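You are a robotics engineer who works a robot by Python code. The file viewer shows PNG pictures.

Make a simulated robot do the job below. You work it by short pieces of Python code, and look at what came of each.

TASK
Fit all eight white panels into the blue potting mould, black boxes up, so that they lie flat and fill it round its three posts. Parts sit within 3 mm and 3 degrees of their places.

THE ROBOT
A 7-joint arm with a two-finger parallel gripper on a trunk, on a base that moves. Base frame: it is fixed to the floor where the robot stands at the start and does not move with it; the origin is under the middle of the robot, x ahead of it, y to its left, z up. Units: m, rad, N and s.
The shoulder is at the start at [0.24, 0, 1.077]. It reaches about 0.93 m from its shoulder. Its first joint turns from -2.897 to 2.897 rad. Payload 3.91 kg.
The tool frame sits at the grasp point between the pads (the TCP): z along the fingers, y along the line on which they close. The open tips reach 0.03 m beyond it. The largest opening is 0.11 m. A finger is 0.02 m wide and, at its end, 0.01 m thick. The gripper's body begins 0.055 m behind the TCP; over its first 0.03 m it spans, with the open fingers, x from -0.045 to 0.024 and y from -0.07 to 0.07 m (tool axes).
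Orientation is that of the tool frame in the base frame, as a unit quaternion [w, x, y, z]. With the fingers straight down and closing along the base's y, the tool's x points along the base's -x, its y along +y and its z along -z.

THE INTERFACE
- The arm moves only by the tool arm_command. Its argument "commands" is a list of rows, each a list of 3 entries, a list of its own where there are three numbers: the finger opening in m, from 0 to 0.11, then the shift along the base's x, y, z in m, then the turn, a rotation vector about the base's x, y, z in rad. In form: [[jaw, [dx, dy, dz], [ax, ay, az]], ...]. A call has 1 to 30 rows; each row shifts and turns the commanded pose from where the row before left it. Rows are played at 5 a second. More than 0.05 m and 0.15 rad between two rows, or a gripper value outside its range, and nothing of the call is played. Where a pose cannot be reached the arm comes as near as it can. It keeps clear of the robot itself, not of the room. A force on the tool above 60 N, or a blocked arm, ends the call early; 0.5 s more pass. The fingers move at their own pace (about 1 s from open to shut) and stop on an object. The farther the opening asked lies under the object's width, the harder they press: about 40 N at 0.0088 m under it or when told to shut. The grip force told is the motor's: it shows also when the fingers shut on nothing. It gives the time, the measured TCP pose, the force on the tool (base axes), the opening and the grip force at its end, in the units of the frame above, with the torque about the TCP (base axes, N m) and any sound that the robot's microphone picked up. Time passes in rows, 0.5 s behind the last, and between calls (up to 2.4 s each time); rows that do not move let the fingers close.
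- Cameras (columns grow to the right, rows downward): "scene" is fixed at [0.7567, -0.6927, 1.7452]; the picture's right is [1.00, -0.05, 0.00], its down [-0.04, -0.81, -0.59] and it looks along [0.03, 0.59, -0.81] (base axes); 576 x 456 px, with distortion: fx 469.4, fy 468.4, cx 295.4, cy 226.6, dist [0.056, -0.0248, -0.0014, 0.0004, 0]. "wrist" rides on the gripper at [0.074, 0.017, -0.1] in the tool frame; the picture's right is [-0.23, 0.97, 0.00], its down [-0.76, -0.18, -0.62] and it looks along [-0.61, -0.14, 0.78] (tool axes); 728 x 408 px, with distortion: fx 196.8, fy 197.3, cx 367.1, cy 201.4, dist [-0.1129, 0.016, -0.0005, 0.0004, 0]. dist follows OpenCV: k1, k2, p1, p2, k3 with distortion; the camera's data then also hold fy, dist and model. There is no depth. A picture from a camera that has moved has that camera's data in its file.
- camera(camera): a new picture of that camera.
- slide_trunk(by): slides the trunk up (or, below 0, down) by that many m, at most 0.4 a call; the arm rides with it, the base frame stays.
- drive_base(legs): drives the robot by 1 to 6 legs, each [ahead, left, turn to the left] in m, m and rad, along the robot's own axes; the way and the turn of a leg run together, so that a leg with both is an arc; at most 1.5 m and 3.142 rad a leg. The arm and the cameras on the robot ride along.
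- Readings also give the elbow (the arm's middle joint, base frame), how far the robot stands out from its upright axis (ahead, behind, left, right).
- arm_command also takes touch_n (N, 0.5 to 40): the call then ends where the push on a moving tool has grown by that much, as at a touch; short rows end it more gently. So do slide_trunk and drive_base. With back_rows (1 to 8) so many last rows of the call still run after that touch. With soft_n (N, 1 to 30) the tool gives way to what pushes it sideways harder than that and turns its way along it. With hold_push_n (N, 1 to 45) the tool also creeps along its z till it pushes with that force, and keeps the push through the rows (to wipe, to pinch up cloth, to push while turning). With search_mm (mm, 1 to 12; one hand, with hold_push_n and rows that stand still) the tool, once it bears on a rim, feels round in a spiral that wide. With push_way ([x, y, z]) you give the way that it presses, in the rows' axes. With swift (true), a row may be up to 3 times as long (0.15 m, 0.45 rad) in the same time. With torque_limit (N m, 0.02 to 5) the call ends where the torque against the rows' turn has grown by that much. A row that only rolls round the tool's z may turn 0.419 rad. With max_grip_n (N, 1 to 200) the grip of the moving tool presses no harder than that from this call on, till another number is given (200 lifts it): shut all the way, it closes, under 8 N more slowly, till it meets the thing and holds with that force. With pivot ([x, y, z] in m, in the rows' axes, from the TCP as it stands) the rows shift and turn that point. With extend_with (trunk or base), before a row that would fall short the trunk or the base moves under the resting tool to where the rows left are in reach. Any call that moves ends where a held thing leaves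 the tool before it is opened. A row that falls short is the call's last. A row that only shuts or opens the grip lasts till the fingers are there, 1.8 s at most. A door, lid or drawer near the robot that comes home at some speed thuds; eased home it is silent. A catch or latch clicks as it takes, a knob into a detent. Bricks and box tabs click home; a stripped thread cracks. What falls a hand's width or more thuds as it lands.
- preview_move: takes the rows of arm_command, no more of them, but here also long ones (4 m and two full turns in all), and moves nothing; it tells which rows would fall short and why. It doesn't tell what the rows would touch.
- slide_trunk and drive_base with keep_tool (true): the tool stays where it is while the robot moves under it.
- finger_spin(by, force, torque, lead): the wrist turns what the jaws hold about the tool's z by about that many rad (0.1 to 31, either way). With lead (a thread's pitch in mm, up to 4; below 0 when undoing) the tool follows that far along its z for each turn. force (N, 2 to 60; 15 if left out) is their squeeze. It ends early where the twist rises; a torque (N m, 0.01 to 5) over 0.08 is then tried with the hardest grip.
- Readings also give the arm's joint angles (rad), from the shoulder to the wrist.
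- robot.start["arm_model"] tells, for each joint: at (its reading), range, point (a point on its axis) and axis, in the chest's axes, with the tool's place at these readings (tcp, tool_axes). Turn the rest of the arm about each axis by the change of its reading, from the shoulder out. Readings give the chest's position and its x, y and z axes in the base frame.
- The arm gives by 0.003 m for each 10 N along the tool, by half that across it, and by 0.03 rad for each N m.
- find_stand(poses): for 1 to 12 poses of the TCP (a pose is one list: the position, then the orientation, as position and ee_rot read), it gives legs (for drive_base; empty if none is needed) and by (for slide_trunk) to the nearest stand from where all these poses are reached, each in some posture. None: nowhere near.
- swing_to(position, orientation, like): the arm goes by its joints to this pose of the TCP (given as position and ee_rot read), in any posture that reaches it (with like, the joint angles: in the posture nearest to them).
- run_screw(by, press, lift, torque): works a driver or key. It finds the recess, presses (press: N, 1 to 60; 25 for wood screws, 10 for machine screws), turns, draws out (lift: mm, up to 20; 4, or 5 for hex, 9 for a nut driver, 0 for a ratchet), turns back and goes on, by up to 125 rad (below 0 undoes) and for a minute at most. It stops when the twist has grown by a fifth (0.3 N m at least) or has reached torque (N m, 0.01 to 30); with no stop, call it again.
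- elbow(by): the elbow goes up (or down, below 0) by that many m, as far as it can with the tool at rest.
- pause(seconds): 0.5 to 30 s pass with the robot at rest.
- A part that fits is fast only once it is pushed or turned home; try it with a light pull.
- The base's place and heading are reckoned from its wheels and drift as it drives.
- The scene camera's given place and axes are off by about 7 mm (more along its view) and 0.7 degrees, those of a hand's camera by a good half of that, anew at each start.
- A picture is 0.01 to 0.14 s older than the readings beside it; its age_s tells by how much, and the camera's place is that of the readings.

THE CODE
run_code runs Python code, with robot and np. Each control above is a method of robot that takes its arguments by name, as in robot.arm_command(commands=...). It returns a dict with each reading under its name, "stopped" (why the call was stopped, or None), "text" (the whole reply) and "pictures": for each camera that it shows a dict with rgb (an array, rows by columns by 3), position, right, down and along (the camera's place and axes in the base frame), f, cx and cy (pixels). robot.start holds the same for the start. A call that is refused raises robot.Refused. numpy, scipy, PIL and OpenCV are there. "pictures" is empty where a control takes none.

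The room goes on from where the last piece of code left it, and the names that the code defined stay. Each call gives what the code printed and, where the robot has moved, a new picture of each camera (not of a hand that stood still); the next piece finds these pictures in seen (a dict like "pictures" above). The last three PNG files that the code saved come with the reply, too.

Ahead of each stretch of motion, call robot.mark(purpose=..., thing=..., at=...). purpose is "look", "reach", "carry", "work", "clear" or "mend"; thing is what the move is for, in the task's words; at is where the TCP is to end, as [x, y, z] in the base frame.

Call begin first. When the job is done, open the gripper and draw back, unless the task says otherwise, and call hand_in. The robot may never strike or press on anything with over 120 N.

Request:
begin()

```text
The code runs in /workdir/runs/start0.
clock: 0.0
position: [0.5369, 0.2918, 1.0876]
ee_rot: [0.0, 0.0, 1.0, 0.0]
force: [0.1, 0.0, 0.3]
ft_torque: [0.01, 0.03, 0.03]
finger_gap: 0.1101
grasp_force: 0.1
joint angles: [0.162, 1.676, -1.059, 1.927, -1.271, 2.004, -1.283]
elbow: [0.5954, -0.0268, 1.1286]
trunk travel left (down, up): [-0.592, 0.091]
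robot x, y, heading: [-0.0022, 0.003, -0.001]
stands out: [0.661, 0.34, 0.362, 0.34]
chest position: [0.139, 0.0006, 1.0765]
chest axes: [[1.0, 0.0, 0.0], [0.0, 1.0, 0.0], [0.0, 0.0, 1.0]]
at 0 s; pictures: scene, wrist
```

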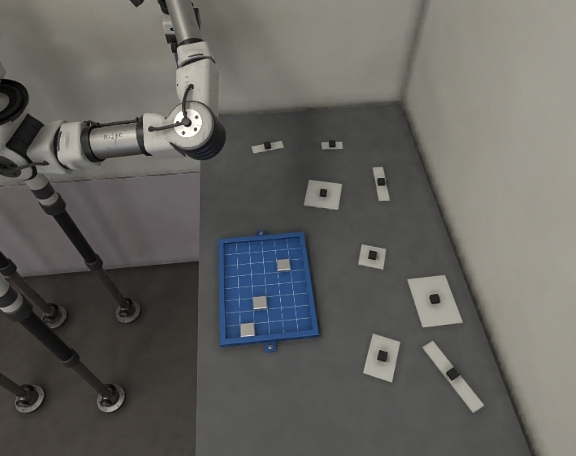

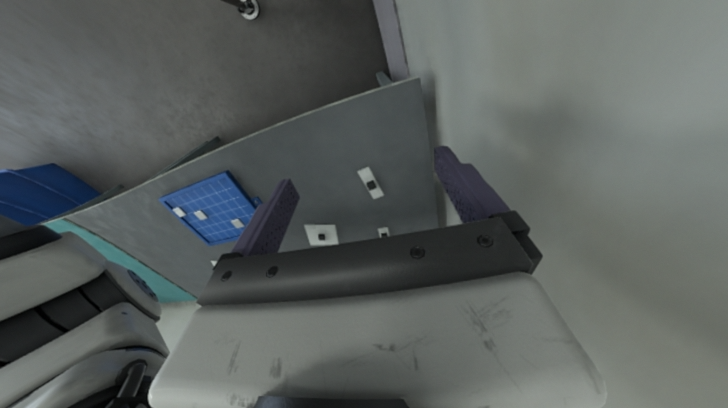

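```python
import cv2, pprint
from PIL import Image
st=robot.start
for k,v in st.items():
    if k!='pictures': print(k, v)
for c,p in st['pictures'].items():
    print(c,{k:(v if k!='rgb' else v.shape) for k,v in p.items()})
frames=[robot.camera(camera='scene')['pictures']['scene'] for i in range(12)]
S=np.mean([f['rgb'].astype(float) for f in frames],axis=0)
print(np.std([f['rgb'].astype(float) for f in frames],axis=0).mean())
def crop(img,x0,y0,x1,y1,s,name):
    im=np.clip(img[y0:y1,x0:x1],0,255).astype(np.uint8)
    im=cv2.resize(im,None,fx=s,fy=s,interpolation=cv2.INTER_CUBIC)
    Image.fromarray(im).save(name)
crop(S,205,220,335,360,8,'a.png')
crop(S,340,230,500,420,6,'b.png')
crop(S,240,125,410,220,7,'c.png')
```

```text
stopped None
text clock: 0.0
position: [0.5369, 0.2918, 1.0876]
ee_rot: [0.0, 0.0, 1.0, 0.0]
force: [0.1, 0.0, 0.3]
ft_torque: [0.01, 0.03, 0.03]
finger_gap: 0.1101
grasp_force: 0.1
joint angles: [0.162, 1.676, -1.059, 1.927, -1.271, 2.004, -1.283]
elbow: [0.5954, -0.0268, 1.1286]
trunk travel left (down, up): [-0.592, 0.091]
robot x, y, heading: [-0.0022, 0.003, -0.001]
stands out: [0.661, 0.34, 0.362, 0.34]
chest position: [0.139, 0.0006, 1.0765]
chest axes: [[1.0, 0.0, 0.0], [0.0, 1.0, 0.0], [0.0, 0.0, 1.0]]
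clock 0.0
position [0.5369, 0.2918, 1.0876]
ee_rot [0.0, 0.0, 1.0, 0.0]
force [0.1, 0.0, 0.3]
ft_torque [0.01, 0.03, 0.03]
finger_gap 0.1101
grasp_force 0.1
joint angles [0.162, 1.676, -1.059, 1.927, -1.271, 2.004, -1.283]
elbow [0.5954, -0.0268, 1.1286]
trunk travel left (down, up) [-0.592, 0.091]
robot x, y, heading [-0.0022, 0.003, -0.001]
stands out [0.661, 0.34, 0.362, 0.34]
chest position [0.139, 0.0006, 1.0765]
chest axes [[1.0, 0.0, 0.0], [0.0, 1.0, 0.0], [0.0, 0.0, 1.0]]
arm_model {'at': [0.16197, 1.67621, -1.05854, 1.92649, -1.2706, 2.00399, -1.28317], 'range': [[-2.86234, 2.86234], [-1.15192, 2.16421], [-2.56563, 2.56563], [0.03491, 2.56563], [-2.86234, 2.86234], [-2.00713, 2.00713], [-3.00197, 3.00197]], 'point': [[0.1, 0.0, 0.1], [0.1, 0.0, 0.0], [0.206, -0.0173, 0.0114], [0.4565, -0.0271, 0.0551], [0.4604, 0.0785, 0.1129], [0.3973, 0.2915, 0.2158], [0.3972, 0.2916, 0.1458]], 'axis': [[0.0, 0.0, -1.0], [-0.1612, -0.9869, 0.0], [0.9815, -0.1603, 0.1052], [-0.1695, -0.4689, 0.8668], [-0.2577, 0.87, 0.4202], [-0.9588, -0.284, 0.0], [-0.0002, 0.0006, -1.0]], 'slides': [False, False, False, False, False, False, False], 'tcp': [0.3972, 0.2916, 0.0108], 'tool_axes': [[-1.0, -0.0004, 0.0002], [-0.0004, 1.0, 0.0006], [-0.0002, 0.0006, -1.0]]}
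scene {'position': array([ 0.7567, -0.6927,  1.7452]), 'right': array([ 0.9987, -0.0505,  0.    ]), 'down': array([-0.0409, -0.809 , -0.5864]), 'along': array([ 0.0296,  0.5857, -0.81  ]), 'f': 469.4, 'cx': 295.4, 'cy': 226.6, 'fy': 468.4, 'dist': array([ 0.056 , -0.0248, -0.0014,  0.0004,  0.    ]), 'model': 'radial', 'age_s': 0.109, 'rgb': (456, 576, 3)}
wrist {'position': array([0.4629, 0.3097, 1.1884]), 'right': array([2.267e-01, 9.739e-01, 6.000e-04]), 'down': array([ 0.7609, -0.1775,  0.624 ]), 'along': array([ 0.6079, -0.141 , -0.7814]), 'f': 196.8, 'cx': 367.1, 'cy': 201.4, 'fy': 197.3, 'dist': array([-0.1129,  0.016 , -0.0005,  0.0004,  0.    ]), 'model': 'radial', 'age_s': 0.11, 'rgb': (408, 728, 3)}
0.7161519519167857
at 0 s; pictures: a.png, b.png, c.png
```

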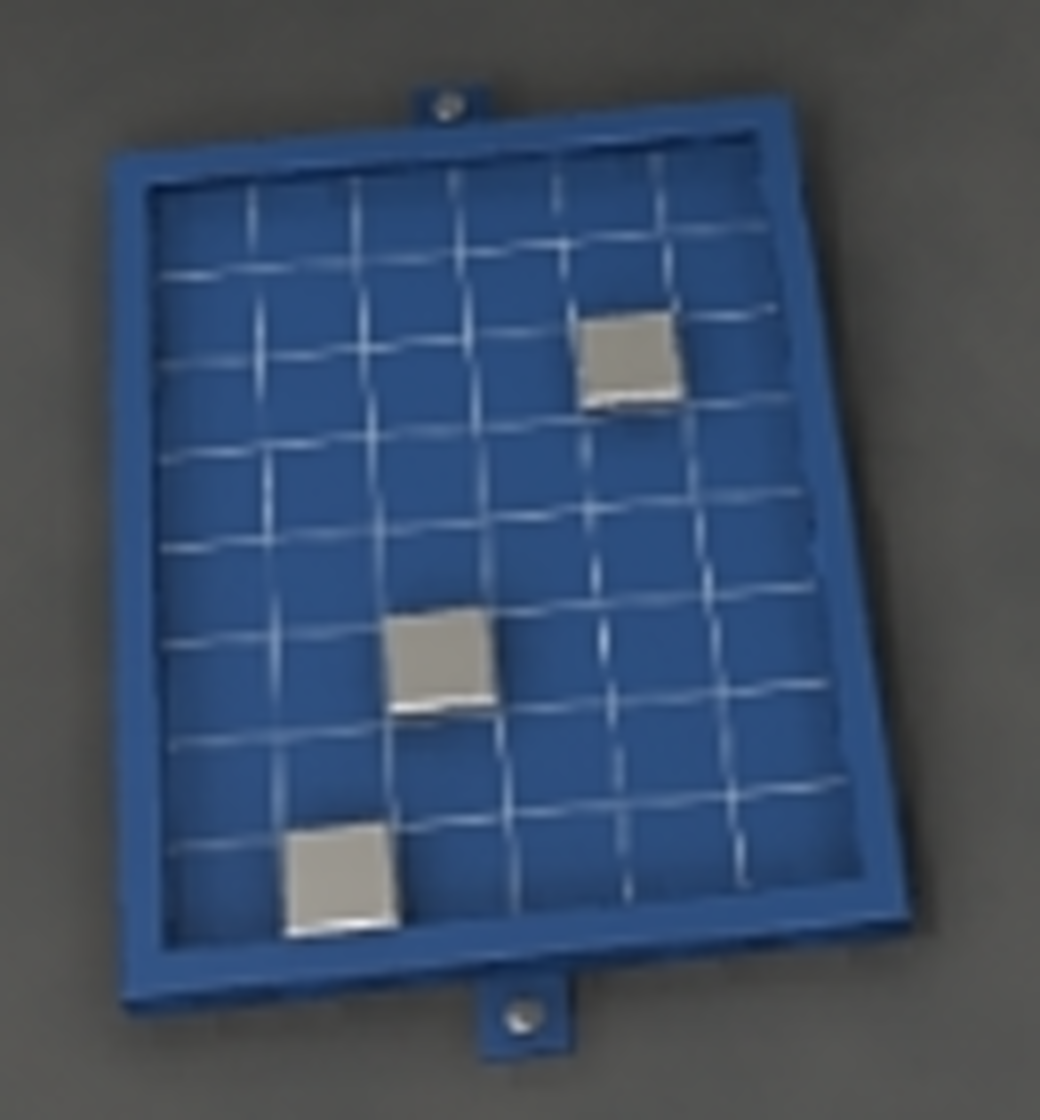

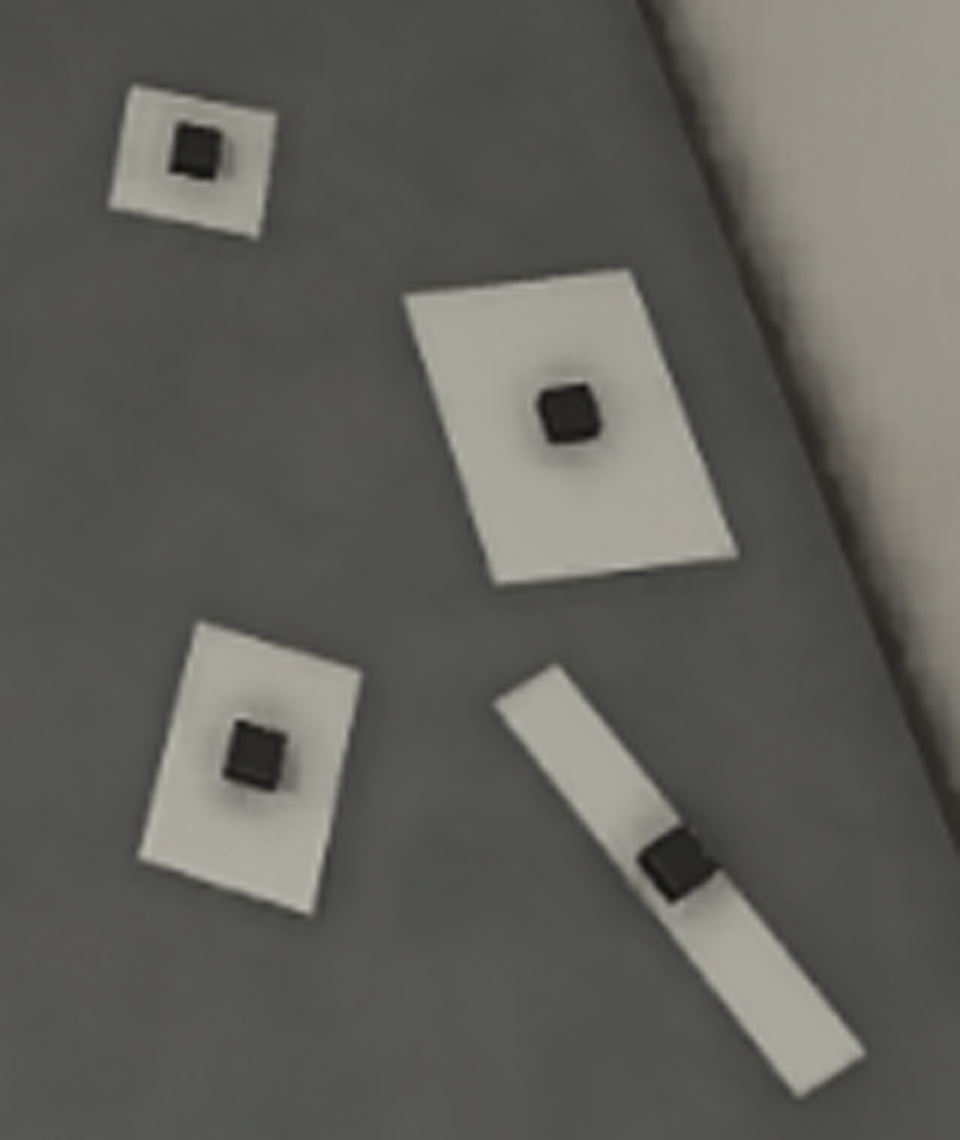

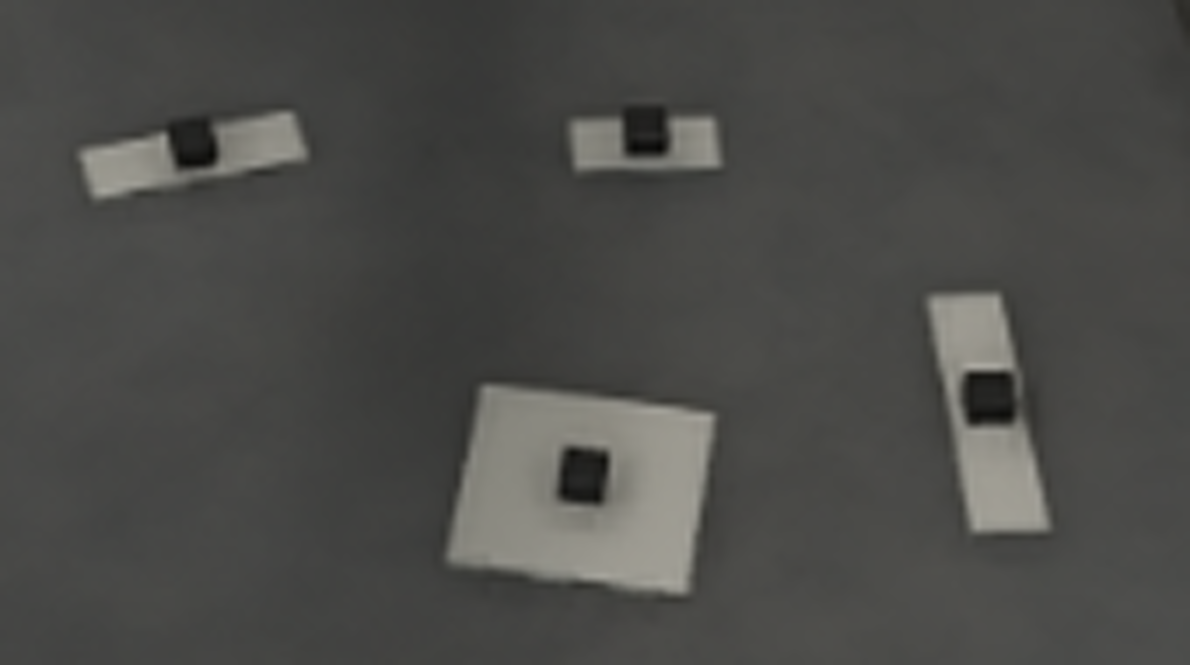

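```python
def grab(cam,n=6):
    fr=[robot.camera(camera=cam)['pictures'][cam] for i in range(n)]
    p=dict(fr[-1]); p['img']=np.mean([f['rgb'].astype(float) for f in fr],axis=0)
    return p
W0=grab('wrist'); S0=dict(frames[-1]); S0['img']=S
print({k:v for k,v in W0.items() if k not in('rgb','img')})
crop(W0['img'],150,160,280,260,8,'a.png')
crop(W0['img'],290,155,420,255,8,'b.png')
# tilings
import itertools
posts={(4,2),(2,5),(1,7)}
pcs=[(3,4),(3,3),(2,3),(1,5),(2,2),(1,4),(1,3),(1,2)]
sols=[]
def rec(occ,rem,pl):
    if not rem: sols.append(pl); return
    c=next((x,y) for y in range(8) for x in range(6) if (x,y) not in occ)
    for p in rem:
        for w,h in {p,p[::-1]}:
            cells={(c[0]+i,c[1]+j) for i in range(w) for j in range(h)}
            if c[0]+w<=6 and c[1]+h<=8 and not cells&occ:
                rec(occ|cells,[q for q in rem if q!=p],pl+[(p,c,w,h)])
rec(set(posts),pcs,[])
for s in sols:
    g=[['#']*6 for _ in range(8)]
    for p,c,w,h in s:
        for i in range(w):
            for j in range(h): g[c[1]+j][c[0]+i]='ABCDEFGH'[pcs.index(p)]
    print(s); print('\n'.join(''.join(r) for r in g))
```

```text
{'position': array([0.4629, 0.3097, 1.1884]), 'right': array([2.267e-01, 9.739e-01, 6.000e-04]), 'down': array([ 0.7609, -0.1775,  0.624 ]), 'along': array([ 0.6079, -0.141 , -0.7814]), 'f': 196.8, 'cx': 367.1, 'cy': 201.4, 'fy': 197.3, 'dist': array([-0.1129,  0.016 , -0.0005,  0.0004,  0.    ]), 'model': 'radial', 'age_s': 0.11}
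[((3, 4), (0, 0), 4, 3), ((2, 2), (4, 0), 2, 2), ((1, 3), (5, 2), 1, 3), ((1, 5), (0, 3), 1, 5), ((1, 4), (1, 3), 1, 4), ((2, 3), (2, 3), 3, 2), ((3, 3), (3, 5), 3, 3), ((1, 2), (2, 6), 1, 2)]
AAAAEE
AAAAEE
AAAA#G
DFCCCG
DFCCCG
DF#BBB
DFHBBB
D#HBBB
at 0 s; pictures: a.png, b.png
```

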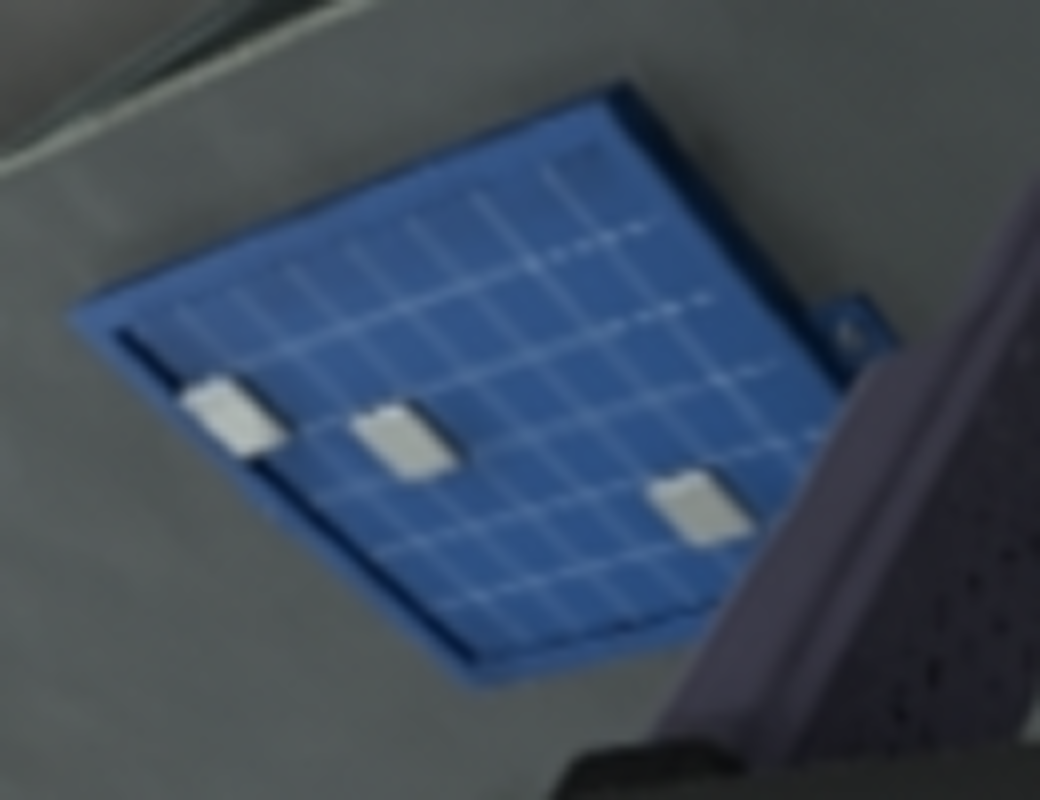

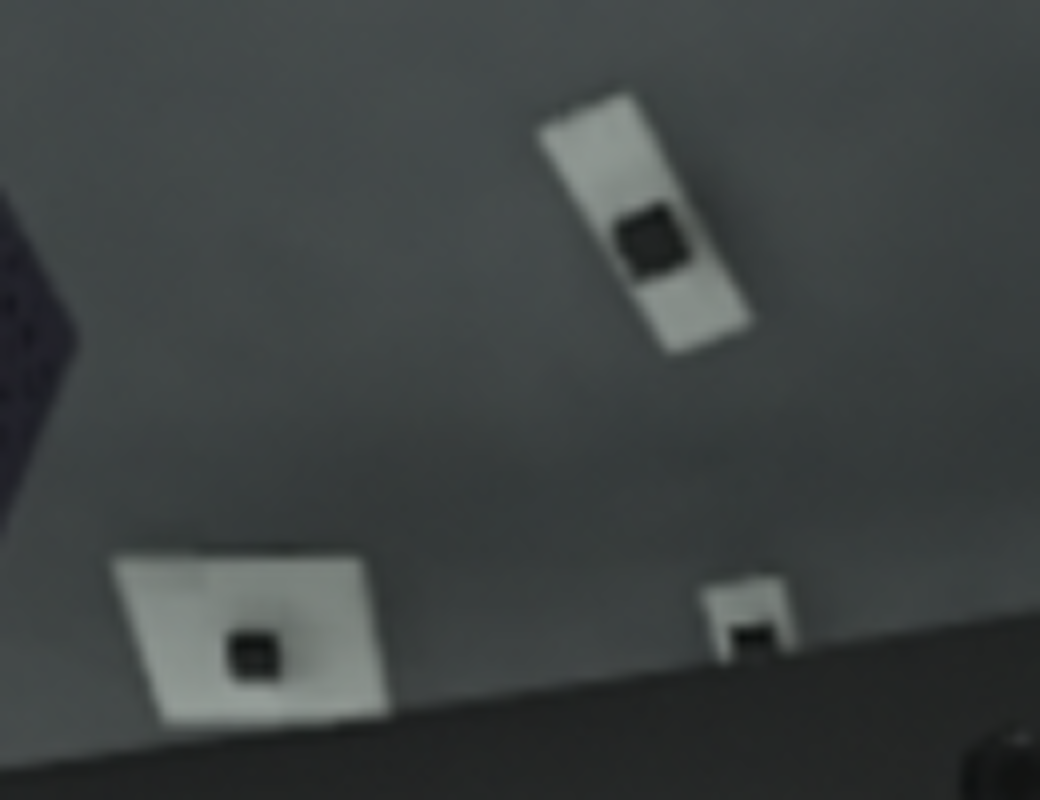

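```python
from scipy.spatial.transform import Rotation as Rot
from scipy.optimize import least_squares
from scipy import ndimage as ndi
np.set_printoptions(precision=4,suppress=True,linewidth=160)
def Kof(p): return np.array([[p['f'],0,p['cx']],[0,p['fy'],p['cy']],[0,0,1.]])
def Rof(p):
    M=np.array([p['right'],p['down'],p['along']]).T
    u,s,vt=np.linalg.svd(M); return u@vt
def undist(p,uv):
    uv=np.atleast_2d(np.array(uv,float))
    xd=(uv[:,0]-p['cx'])/p['f']; yd=(uv[:,1]-p['cy'])/p['fy']
    k1,k2,p1,p2,k3=p['dist']; x=xd.copy(); y=yd.copy()
    for i in range(60):
        r2=x*x+y*y; k=1+k1*r2+k2*r2*r2
        x,y=(xd-2*p1*x*y-p2*(r2+2*x*x))/k,(yd-p1*(r2+2*y*y)-2*p2*x*y)/k
    return np.c_[x,y,np.ones(len(x))]
def pcam(p,Pc):
    x=Pc[:,0]/Pc[:,2]; y=Pc[:,1]/Pc[:,2]; k1,k2,p1,p2,k3=p['dist']
    r2=x*x+y*y; k=1+k1*r2+k2*r2*r2
    return np.c_[(x*k+2*p1*x*y+p2*(r2+2*x*x))*p['f']+p['cx'],(y*k+p1*(r2+2*y*y)+2*p2*x*y)*p['fy']+p['cy']]
def pose0(p): return Rof(p),np.array(p['position'])
def rays(p,uv,pose=None):
    R,t=pose or pose0(p); d=undist(p,uv)@R.T
    return t,d/np.linalg.norm(d,axis=1)[:,None]
def onz(p,uv,z,pose=None):
    t,d=rays(p,uv,pose); return t+d*((z-t[2])/d[:,2])[:,None]
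def proj(p,P,pose=None):
    R,t=pose or pose0(p); return pcam(p,(np.atleast_2d(P)-t)@R)
def zz(pts,x0,y0,s): return (np.array(pts,float)+.5)/s-.5+[x0,y0]
def tri(obs):
    A=np.zeros((3,3));b=np.zeros(3)
    for t,d in obs:
        M=np.eye(3)-np.outer(d,d);A+=M;b+=M@t
    X=np.linalg.solve(A,b)
    return X,[np.linalg.norm(np.cross(X-t,d)) for t,d in obs]
sc={'G':zz([(79,151),(296,110),(309,158),(94,200)],240,125,7),
'H':zz([(569,119),(717,116),(723,168),(574,172)],240,125,7),
'B':zz([(482,384),(717,412),(689,596),(446,562)],240,125,7),
'F':zz([(927,295),(1001,293),(1051,530),(973,533)],240,125,7),
'E':zz([(132,85),(279,114),(258,239),(108,206)],340,230,6),
'A':zz([(403,295),(630,269),(738,555),(496,585)],340,230,6),
'C':zz([(199,621),(364,671),(313,916),(138,857)],340,230,6),
'D':zz([(493,704),(557,663),(867,1052),(799,1098)],340,230,6)}
wc={'G':zz([(630,90),(755,321),(671,356),(536,131)],290,155,8),'B':zz([(360,557),(391,714),(164,724),(110,556)],290,155,8)}
for k in wc:
    for a,b in zip(sc[k],wc[k]):
        t1,d1=rays(S0,a);t2,d2=rays(W0,b); print(k,tri([(t1,d1[0]),(t2,d2[0])]))
for a,b in zip(zz([(628,354),(440,656),(340,873),(110,157),(123,998),(910,915)],205,220,8),zz([(700,508),(406,441),(234,417),(603,97),(68,319),(478,690)],150,160,8)):
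    t1,d1=rays(S0,a);t2,d2=rays(W0,b); print('m',tri([(t1,d1[0]),(t2,d2[0])]))
```

```text
G (array([0.6737, 0.2685, 0.8035]), [np.float64(0.00773750015241008), np.float64(0.00773750015240982)])
G (array([0.7621, 0.2884, 0.801 ]), [np.float64(0.008113974042493236), np.float64(0.008113974042493189)])
G (array([0.767 , 0.26  , 0.8029]), [np.float64(0.007075228004200491), np.float64(0.007075228004200317)])
G (array([0.6798, 0.24  , 0.8044]), [np.float64(0.007716899491057241), np.float64(0.007716899491057283)])
B (array([0.8284, 0.1359, 0.8036]), [np.float64(0.00678887029447926), np.float64(0.006788870294479156)])
B (array([0.9161, 0.1181, 0.8011]), [np.float64(0.00761817937033427), np.float64(0.007618179370334565)])
B (array([0.897 , 0.0302, 0.8043]), [np.float64(0.005849929213798845), np.float64(0.005849929213798719)])
B (array([0.8086, 0.0498, 0.8042]), [np.float64(0.007414558279396263), np.float64(0.007414558279396306)])
m (array([ 0.7511, -0.1298,  0.8174]), [np.float64(0.006339451040143686), np.float64(0.006339451040143683)])
m (array([ 0.6971, -0.2226,  0.8178]), [np.float64(0.005478585342356873), np.float64(0.005478585342356729)])
m (array([ 0.6709, -0.2843,  0.8188]), [np.float64(0.00514085409249615), np.float64(0.005140854092496335)])
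m (array([ 0.5991, -0.0521,  0.8179]), [np.float64(0.005960613255842115), np.float64(0.0059606132558419666)])
m (array([ 0.617 , -0.3149,  0.8188]), [np.float64(0.003719087909186932), np.float64(0.0037190879091868537)])
m (array([ 0.8205, -0.3032,  0.8169]), [np.float64(0.004319325381402547), np.float64(0.004319325381402604)])
at 0 s; pictures: none, as the robot has not moved
```

```python
for k,v in sc.items():
    P=onz(S0,v,0.803); e=np.roll(P,-1,0)-P
    print(k,P.mean(0),np.linalg.norm(e,axis=1),np.degrees(np.arctan2(e[:,1],e[:,0])))
gp={(3,1):(461,252),(4,1):(564,243),(1,2):(260,357),(2,2):(364,348),(3,2):(467,337),(1,3):(267,447),(2,3):(371,436),(4,4):(590,509),(5,4):(696,500),(5,5):(709,594),(4,5):(601,604),(1,5):(274,636),(5,7):(733,793),(3,7):(508,815),(4,6):(612,702),(5,6):(721,693),(1,4):(269,541)}
P=onz(S0,zz(list(gp.values()),205,220,8),0.805)
A=np.c_[np.array(list(gp.keys())),np.ones(len(gp))]
print(np.linalg.lstsq(A,P,rcond=None)[0])
print('table corners',onz(S0,[(401,101),(220,113),(200,170),(196,455),(534,455)],0.8))
crop(W0['img'],180,120,560,320,3,'a.png')
crop(S,0,0,300,230,4,'b.png')
```

```text
G [0.7264 0.2711 0.803 ] [0.0902 0.028  0.0885 0.0284] [  12.2916  -81.1882 -167.4123  102.3109]
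H [0.9083 0.268  0.803 ] [0.0602 0.0296 0.0599 0.0302] [ -1.3991 -91.4749 179.1165  89.1513]
B [0.8681 0.0897 0.803 ] [0.0899 0.0898 0.0895 0.0881] [ -12.0106 -102.6632  166.9028   77.5831]
F [1.0238 0.1195 0.803 ] [0.0288 0.1189 0.0288 0.1193] [ -1.0186 -90.1746 179.8146  89.8356]
E [ 0.9676 -0.1073  0.803 ] [0.0589 0.0597 0.0586 0.0586] [ -16.5509 -107.126   162.4218   73.22  ]
A [ 1.087  -0.2273  0.803 ] [0.0886 0.1186 0.0885 0.119 ] [   4.6434  -85.1446 -175.1156   94.9176]
C [ 0.9517 -0.3508  0.803 ] [0.0585 0.0895 0.0593 0.0886] [ -21.0491 -111.3489  158.1243   68.1374]
D [ 1.0846 -0.3935  0.803 ] [0.0288 0.1502 0.0286 0.1495] [  28.5026  -62.7716 -152.9384  117.3125]
[[ 0.0303  0.0017  0.    ]
 [ 0.0019 -0.0303 -0.    ]
 [ 0.6157 -0.0557  0.805 ]]
table corners [[ 1.1375  0.4485  0.8   ]
 [ 0.5868  0.4226  0.8   ]
 [ 0.5422  0.1935  0.8   ]
 [ 0.5844 -0.5144  0.8   ]
 [ 1.1965 -0.5425  0.8   ]]
at 0 s; pictures: a.png, b.png
```

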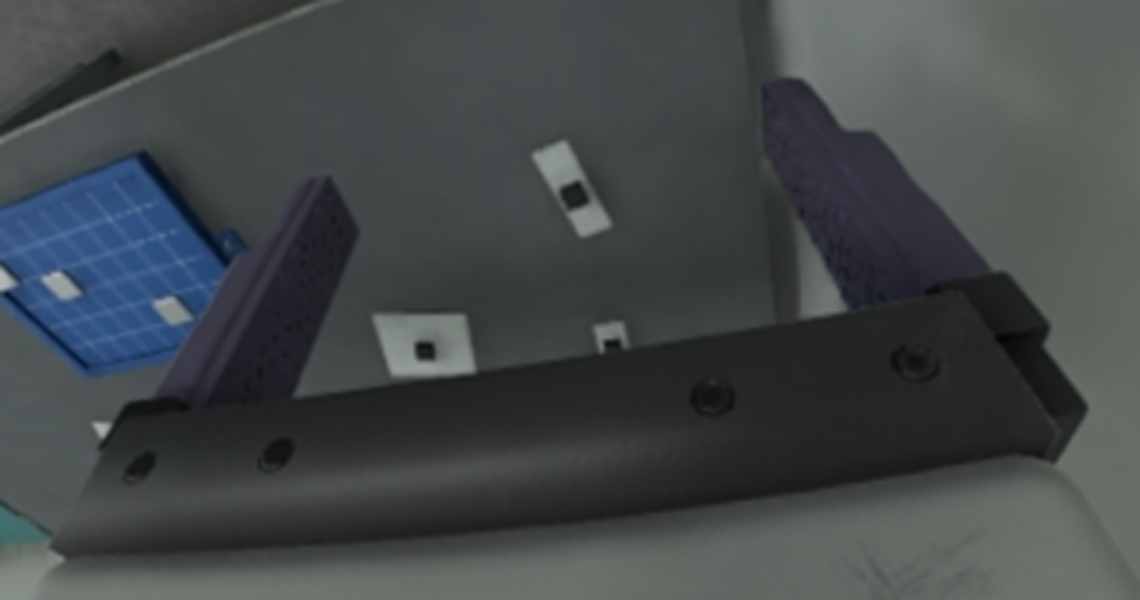

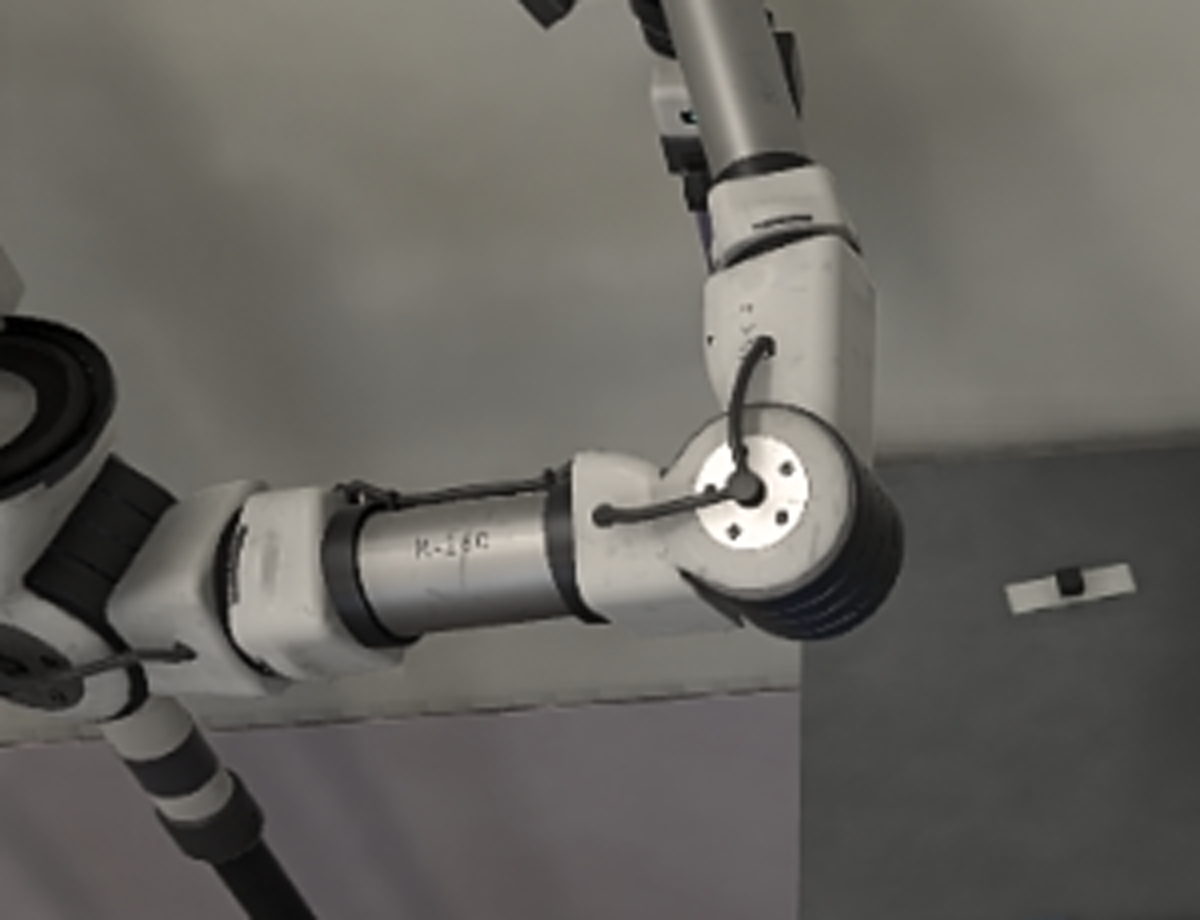

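```python
RD=Rot.from_quat([0,1,0,0])
def Ryaw(deg): return Rot.from_euler('z',deg,degrees=True)*RD
def q_of(R): q=R.as_quat(); return [float(q[3]),float(q[0]),float(q[1]),float(q[2])]
def R_of(q): return Rot.from_quat([q[1],q[2],q[3],q[0]])
def ps(x,y,z,yaw): return [x,y,z]+q_of(Ryaw(yaw))
picks={'G':(0.72,0.27,-77.6),'H':(0.90,0.268,-91),'B':(0.86,0.09,-12.5),'F':(1.018,0.12,0),'E':(0.96,-0.107,-17),'A':(1.08,-0.227,4.8),'C':(0.945,-0.35,68),'D':(1.08,-0.39,27)}
plc=[(0.635,-0.22,3.4),(0.672,-0.097,93.4),(0.665,-0.204,3.4)]
for ks,pl in (('GHBFEACD',plc),('GHBFEC',plc[2:]),('AD',plc[:2])):
    r=robot.find_stand(poses=[ps(picks[k][0],picks[k][1],0.835,picks[k][2]) for k in ks]+[ps(x,y,0.86,w) for x,y,w in pl]); print(ks,r['text'])
print('feet',onz(S0,[(128,310),(55,316),(111,397),(29,397)],0))
print('blue thing',onz(W0,[(52,164),(98,193),(0,170)],0))
print('table edge',onz(W0,[(420,78),(300,112),(200,155),(100,198),(55,217)],0.8))
print('wall foot',onz(W0,[(375,0),(392,75)],0),onz(S0,[(20,277),(195,262)],0))
print('wall corner rays',[ (z,onz(S0,[(403,98)],z)[0]) for z in (0.8,0.78)], [(z,onz(S0,[(426,2)],z)[0]) for z in (1.05,1.1,1.15)])
```

```text
GHBFEACD legs: [[0.3, -0.075, 0.0], [0.0, 0.0, -0.262]]
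by: -0.3
GHBFEC legs: [[0.225, 0.0, 0.0]]
by: 0.0
AD legs: [[0.375, -0.45, 0.0], [0.0, 0.0, -0.262]]
by: 0.0
feet [[ 0.1241  0.1866  0.    ]
 [-0.1589  0.1764  0.    ]
 [ 0.1195 -0.1555  0.    ]
 [-0.1704 -0.1377  0.    ]]
blue thing [[ 0.4349 -2.3049  0.    ]
 [ 0.7318 -2.296   0.    ]
 [ 0.4081 -2.7081  0.    ]]
table edge [[ 0.5182  0.3919  0.8   ]
 [ 0.5242  0.1643  0.8   ]
 [ 0.5447 -0.1049  0.8   ]
 [ 0.5663 -0.5585  0.8   ]
 [ 0.5903 -0.8171  0.8   ]]
wall foot [[0.2529 0.3959 0.    ]
 [0.5872 0.4164 0.    ]] [[-0.3472  0.365   0.    ]
 [ 0.3755  0.4011  0.    ]]
wall corner rays [(0.8, array([1.1461, 0.462 , 0.8   ])), (0.78, array([1.1543, 0.4864, 0.78  ]))] [(1.05, array([1.1767, 0.5496, 1.05  ])), (1.1, array([1.1465, 0.4602, 1.1   ])), (1.15, array([1.1163, 0.3709, 1.15  ]))]
at 0 s; pictures: scene, wrist
```

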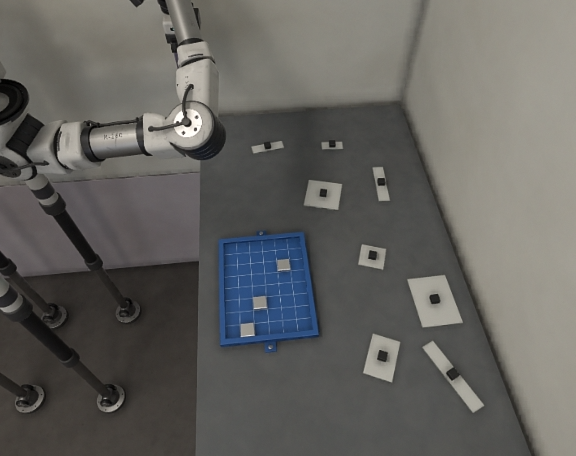

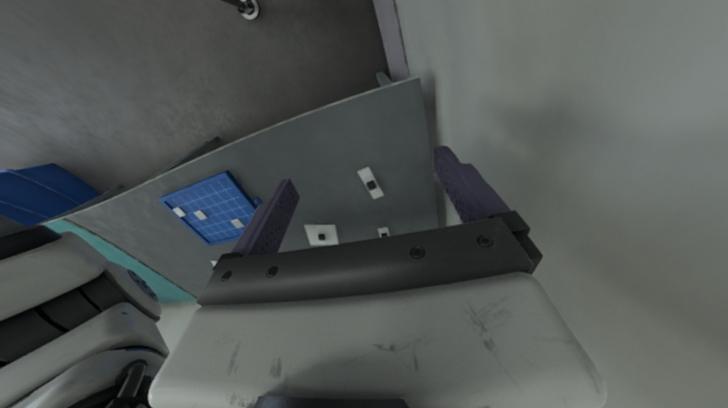

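```python
p0=np.array(st['position'])
for tgt,yaw in [((0.24+0.62,0.12,0.835),0),((0.24+0.66,0.12,0.835),0),((0.24+0.69,0.0,0.835),0),((0.24+0.71,0.0,0.835),0),((0.24+0.585,-0.35,0.835),68),((0.24+0.30,-0.1,0.835),3),((0.24+0.26,-0.12,0.835),3),((0.24+0.22,0.2,0.835),3),((0.24+0.24,-0.05,0.835),3),((0.24+0.48,0.27,0.835),-78)]:
    r=robot.preview_move(commands=[[0.05,list(np.array(tgt)-p0),[0,0,np.radians(yaw)]]]); print(tgt,np.hypot(tgt[0]-.24,tgt[1]),r['text'],'\n')
```

```text
(0.86, 0.12, 0.835) 0.6315061361538777 every row is in reach 

(0.9, 0.12, 0.835) 0.6708203932499369 every row is in reach 

(0.9299999999999999, 0.0, 0.835) 0.69 every row is in reach 

(0.95, 0.0, 0.835) 0.71 every row is in reach 

(0.825, -0.35, 0.835) 0.6817074152449861 would fall short: row 1 (row 1: joint 7 at its end (1 is at the shoulder); short by 0.321 m and 0.506 rad; another posture of the arm reaches the last pose; with extend_with the robot looks for a place from which the rows are in reach) 

(0.54, -0.1, 0.835) 0.316227766016838 every row is in reach 

(0.5, -0.12, 0.835) 0.2863564212655271 every row is in reach 

(0.45999999999999996, 0.2, 0.835) 0.2973213749463701 every row is in reach 

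(0.48, -0.05, 0.835) 0.24515301344262524 would fall short: row 1 (row 1: joint 4 at its end (1 is at the shoulder); short by 0.144 m and 0.017 rad; the last pose is in reach with the trunk moved by -0.2 m; with extend_with the robot looks for a place from which the rows are in reach) 

(0.72, 0.27, 0.835) 0.5507267925205745 every row is in reach
at 0 s; pictures: scene, wrist
```

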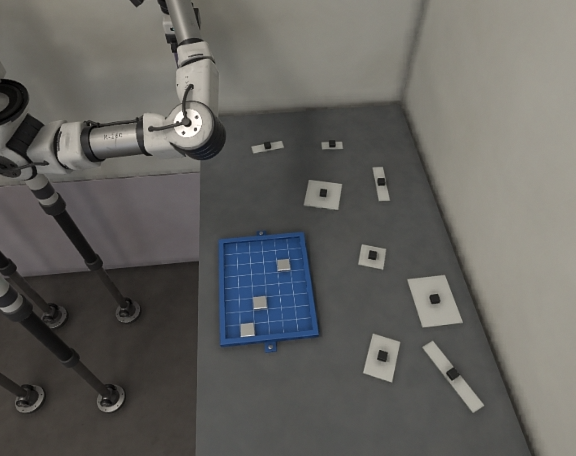

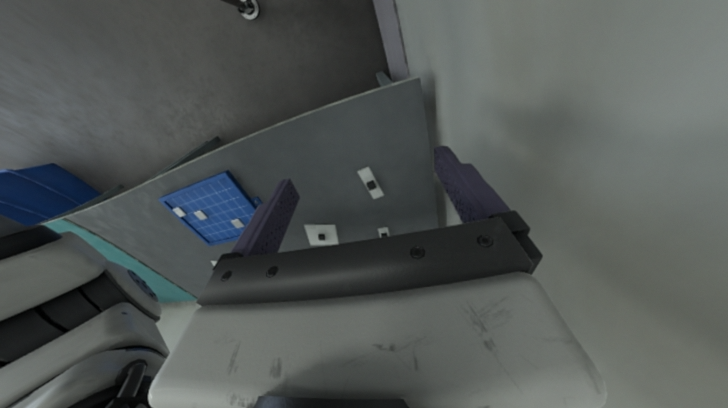

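```python
robot.mark(purpose='reach',thing='white panel 1x3',at=[0.662,0.262,1.088])
r=robot.drive_base(legs=[[0.125,-0.03,0]]); print(r['text'])
W1=grab('wrist'); W1['tcp']=np.array(r['position']); W1['q']=r['ee_rot']
W0['tcp']=np.array(st['position']); W0['q']=st['ee_rot']
for W in (W0,W1):
    Rt=R_of(W['q']).as_matrix(); print(Rt.T@(W['position']-W['tcp']),(Rt.T@Rof(W)).T)
S1=grab('scene'); print({k:v for k,v in S1.items() if k not in('rgb','img')})
```

```text
clock: 1.5
position: [0.6638, 0.2618, 1.0874]
ee_rot: [0.0, -0.001, 1.0, 0.0]
force: [-0.1, -0.2, 0.0]
ft_torque: [0.01, 0.03, 0.0]
finger_gap: 0.1101
grasp_force: 0.0
joint angles: [0.162, 1.676, -1.059, 1.927, -1.271, 2.004, -1.283]
elbow: [0.7247, -0.0576, 1.1334]
trunk travel left (down, up): [-0.592, 0.091]
robot x, y, heading: [0.1283, -0.0327, 0.001]
stands out: [0.661, 0.34, 0.362, 0.34]
chest position: [0.2662, -0.0291, 1.0768]
chest axes: [[1.0, 0.0005, -0.0004], [-0.0005, 1.0, 0.0001], [0.0004, -0.0001, 1.0]]
[ 0.074   0.0179 -0.1008] [[-0.2267  0.974  -0.0006]
 [-0.761  -0.1775 -0.624 ]
 [-0.6079 -0.141   0.7814]]
[ 0.074   0.0172 -0.0998] [[-0.2299  0.9732 -0.0012]
 [-0.7615 -0.1807 -0.6224]
 [-0.606  -0.1422  0.7827]]
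{'position': array([ 0.7567, -0.6927,  1.7452]), 'right': array([ 0.9987, -0.0505,  0.    ]), 'down': array([-0.0409, -0.809 , -0.5864]), 'along': array([ 0.0296,  0.5857, -0.81  ]), 'f': 469.4, 'cx': 295.4, 'cy': 226.6, 'fy': 468.4, 'dist': array([ 0.056 , -0.0248, -0.0014,  0.0004,  0.    ]), 'model': 'radial', 'age_s': 0.099}
at 2 s; pictures: scene, wrist
```

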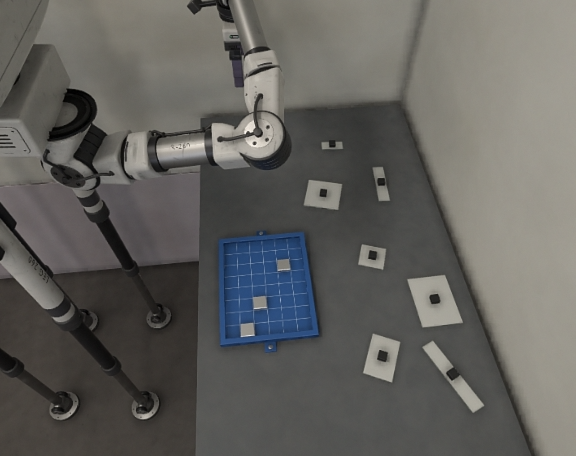

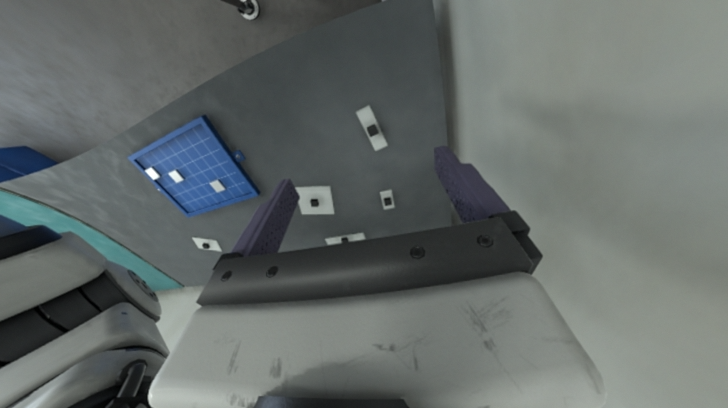

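```python
# panel cells (nx along own x, ny along own y)
DIM={'G':(3,1),'H':(2,1),'B':(3,3),'F':(1,4),'E':(2,2),'A':(3,4),'C':(2,3),'D':(1,5)}
TH0={'G':12.4,'H':-1.2,'B':-12.5,'F':-0.2,'E':-17,'A':4.8,'C':-21.6,'D':27.3}
PAR={};PRI={}
def addp(n,v,s): PAR[n]=np.array(v,float).ravel().copy(); PRI[n]=(np.array(v,float).ravel().copy(),np.array(s,float).ravel())
addp('scene',np.zeros(6),[.007,.007,.012,.012,.012,.012]); addp('mount',np.zeros(6),[.004]*3+[.007]*3)
addp('zp',.803,.02);addp('pitch',.0302,.003);addp('gap',.001,.002);addp('dzf',.002,.01)
addp('mould',[0.7142,-0.1718,np.radians(3.4)],[.05,.05,.2])
for k in DIM: addp('T'+k,list(onz(S0,sc[k],.803).mean(0)[:2])+[np.radians(TH0[k])],[.05,.05,.2])
addp('stand0',np.zeros(3),[.002,.002,.002])
IM={}
def addim(n,p,stand=None):
    p['name']=n;p['stand']=stand;IM[n]=p;p['obs']=[]
    if n[0]=='W': addp('n'+n,np.zeros(6),[.0004]*3+[.002]*3)
def rv(v): return cv2.Rodrigues(np.array(v,float))[0]
def rz(a): c,s=np.cos(a),np.sin(a); return np.array([[c,-s,0],[s,c,0],[0,0,1.]])
def cpose(p,Q=None):
    Q=Q or PAR
    if 'R0' not in p: p['R0']=Rof(p)
    R,t=p['R0'],np.array(p['position'])
    if p['name'][0]=='S':
        m=Q['scene']; return R@rv(m[3:]),t+R@m[:3]
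    m=Q['mount'];n=Q['n'+p['name']]
    R,t=rv(n[3:])@R@rv(m[3:]),t+R@m[:3]+n[:3]
    if p['stand']:
        s=Q[p['stand']];c=np.array([.7,-.1,0]); R=rz(s[2])@R; t=rz(s[2])@(t-c)+c+[s[0],s[1],0]
    return R,t
def world(obj,L,Q=None):
    """L rows: (cells x, cells y, gap-sign x, gap-sign y)"""
    Q=Q or PAR; L=np.atleast_2d(L); pt=Q['pitch'][0]
    xy=L[:,:2]*pt-L[:,2:4]*Q['gap'][0]/2
    t=Q[obj]
    if obj=='mould': z=Q['zp'][0]+Q['dzf'][0]
    elif obj[0]=='T': z=Q['zp'][0]
    elif obj[0]=='M': z=Q['zp'][0]+Q['dzm'][0]
    return np.c_[xy,np.zeros(len(L))]@rz(t[2]).T+[t[0],t[1],z]
def corners(k):
    a,b=DIM[k]; return np.array([(-a/2,b/2,-1,1),(a/2,b/2,1,1),(a/2,-b/2,1,-1),(-a/2,-b/2,-1,-1)])
def solve(free=None,ims=None,verbose=True):
    free=free or list(PAR); ims=ims or list(IM)
    sl={};i=0
    for n in free: sl[n]=slice(i,i+len(PAR[n])); i+=len(PAR[n])
    def unp(x):
        Q=dict(PAR)
        for n in free: Q[n]=x[sl[n]]
        return Q
    def resim(n,Q):
        p=IM[n];po=cpose(p,Q);out=[np.zeros(0)]
        for obj,L,uv,nr,w in p['obs']:
            out.append(((proj(p,world(obj,L,Q),po)-uv)*nr).sum(1))
        return np.concatenate(out)
    ws={n:np.concatenate([np.zeros(0)]+[np.full(len(o[1]),o[4]) for o in IM[n]['obs']]) for n in ims}
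    x=np.concatenate([PAR[n] for n in free]); mu=np.concatenate([PRI[n][0] for n in free]); sg=np.concatenate([PRI[n][1] for n in free])
    for it in range(6):
        H=np.diag(1/sg**2); g=(x-mu)/sg**2; rep={}
        for n in ims:
            if not len(ws[n]): continue
            p=IM[n]; r0=resim(n,unp(x))
            dep={'zp','pitch','gap','dzf','dzm','n'+n,p['stand'],'scene' if n[0]=='S' else 'mount'}|{o[0] for o in p['obs']}
            idx=[j for m in free if m in dep for j in range(sl[m].start,sl[m].stop)]
            J=np.zeros((len(r0),len(idx)))
            for c,j in enumerate(idx):
                x2=x.copy();x2[j]+=1e-6;J[:,c]=(resim(n,unp(x2))-r0)/1e-6
            sc_=max(0.35,2*np.median(abs(r0)))
            w=ws[n]**2/(1+(r0/sc_)**2)
            H[np.ix_(idx,idx)]+=J.T@(J*w[:,None]); g[idx]+=J.T@(w*r0); rep[n]=(len(r0),round(float(np.median(abs(r0))),2))
        x=x-np.linalg.solve(H,g)
    PAR.update(unp(x)); sd=np.sqrt(np.diag(np.linalg.inv(H)))
    global SD; SD={n:sd[sl[n]] for n in free}
    if verbose: print(rep)
def show(ns):
    for n in ns: print(n,np.round(PAR[n]*1000,2),'+-',np.round(SD.get(n,np.zeros(1))*1000,2))
def ptobs(p,obj,L,uv,w=1.):
    L=np.array(L,float)
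    p['obs'].append((obj,np.r_[L,L],np.r_[uv,uv],np.r_[np.tile([1.,0],(len(L),1)),np.tile([0,1.],(len(L),1))],w))
addim('S0',S0);addim('W0',W0,'stand0');addim('W1',W1)
for k in sc: ptobs(S0,'T'+k,corners(k),sc[k])
for k in wc: ptobs(W0,'T'+k,corners(k),wc[k])
gL=lambda cr:[(c-3,4-r,0,0) for c,r in cr]
ptobs(S0,'mould',gL(gp.keys()),zz(list(gp.values()),205,220,8))
ptobs(W0,'mould',gL([(1,2),(1,6),(3,1),(2,1),(4,1)]),zz([(535,263),(290,351),(722,380),(664,310),(778,445)],150,160,8))
solve();show(PAR)
def overlay(p,objs,box,s,name,extra=()):
    x0,y0,x1,y1=box
    im=cv2.resize(np.clip(p['img'][y0:y1,x0:x1]*1.3,0,255).astype(np.uint8),None,fx=s,fy=s,interpolation=cv2.INTER_CUBIC)
    po=cpose(p); f=lambda uv:np.round(((uv-[x0,y0]+.5)*s-.5)*16).astype(np.int32)
    for o in objs:
        if o=='mould': segs=[((c,-4,0,0),(c,4,0,0)) for c in range(-3,4)]+[((-3,r,0,0),(3,r,0,0)) for r in range(-4,5)]
        else: C=corners(o[1]); segs=[(C[i],C[(i+1)%4]) for i in range(4)]
        for a,b in segs:
            for u in f(proj(p,world(o,np.linspace(a,b,int(np.linalg.norm(np.subtract(a,b)[:2])*4)+1)),po)): cv2.circle(im,tuple(int(v) for v in u),20,(255,0,0),-1,cv2.LINE_AA,4)
    for P in extra:
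        cv2.polylines(im,[f(proj(p,P,po))],False,(255,255,0),1,cv2.LINE_AA,4)
    for o in p['obs']:
        for u in f(o[2]): cv2.circle(im,tuple(int(v) for v in u),12,(0,255,0),-1,cv2.LINE_AA,4)
    Image.fromarray(im).save(name)
overlay(W1,['mould','TG','TH','TB','TF','TC','TE'],(110,90,430,270),4,'a.png')
```

```text
{'S0': (98, 0.09), 'W0': (26, 0.12)}
scene [-1.24  1.59  0.01 -3.65 -6.06 -5.52] +- [ 6.12  6.29 10.41  5.77  5.94  8.41]
mount [ 0.91  0.78  0.2  -0.96  1.86  1.84] +- [3.87 3.85 3.79 6.53 6.33 5.95]
zp [802.28] +- [7.5]
pitch [30.1] +- [0.36]
gap [1.38] +- [0.79]
dzf [7.04] +- [2.96]
mould [ 707.32 -180.49   67.72] +- [ 5.27  5.65 10.88]
TG [715.39 262.68 224.63] +- [ 5.75  5.06 23.66]
TH [897.03 260.64 -15.1 ] +- [ 6.98  6.18 57.6 ]
TB [ 858.19   82.83 -206.51] +- [ 6.3   5.16 20.32]
TF [1013.23  114.05    4.98] +- [ 7.43  6.16 22.91]
TE [ 959.23 -111.88 -289.11] +- [ 6.76  5.75 31.78]
TA [1079.43 -230.37   93.4 ] +- [ 7.91  6.65 17.88]
TC [ 945.59 -354.49 -368.54] +- [ 6.81  6.79 20.93]
TD [1078.54 -396.11  485.67] +- [ 8.12  7.54 16.64]
stand0 [ 0.23  0.18 -0.16] +- [1.97 1.99 1.98]
nW0 [ 0.01  0.01  0.    0.19 -0.12 -0.02] +- [0.4  0.4  0.4  1.99 1.99 1.98]
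nW1 [0. 0. 0. 0. 0. 0.] +- [0.4 0.4 0.4 2.  2.  2. ]
at 2 s; pictures: a.png
```

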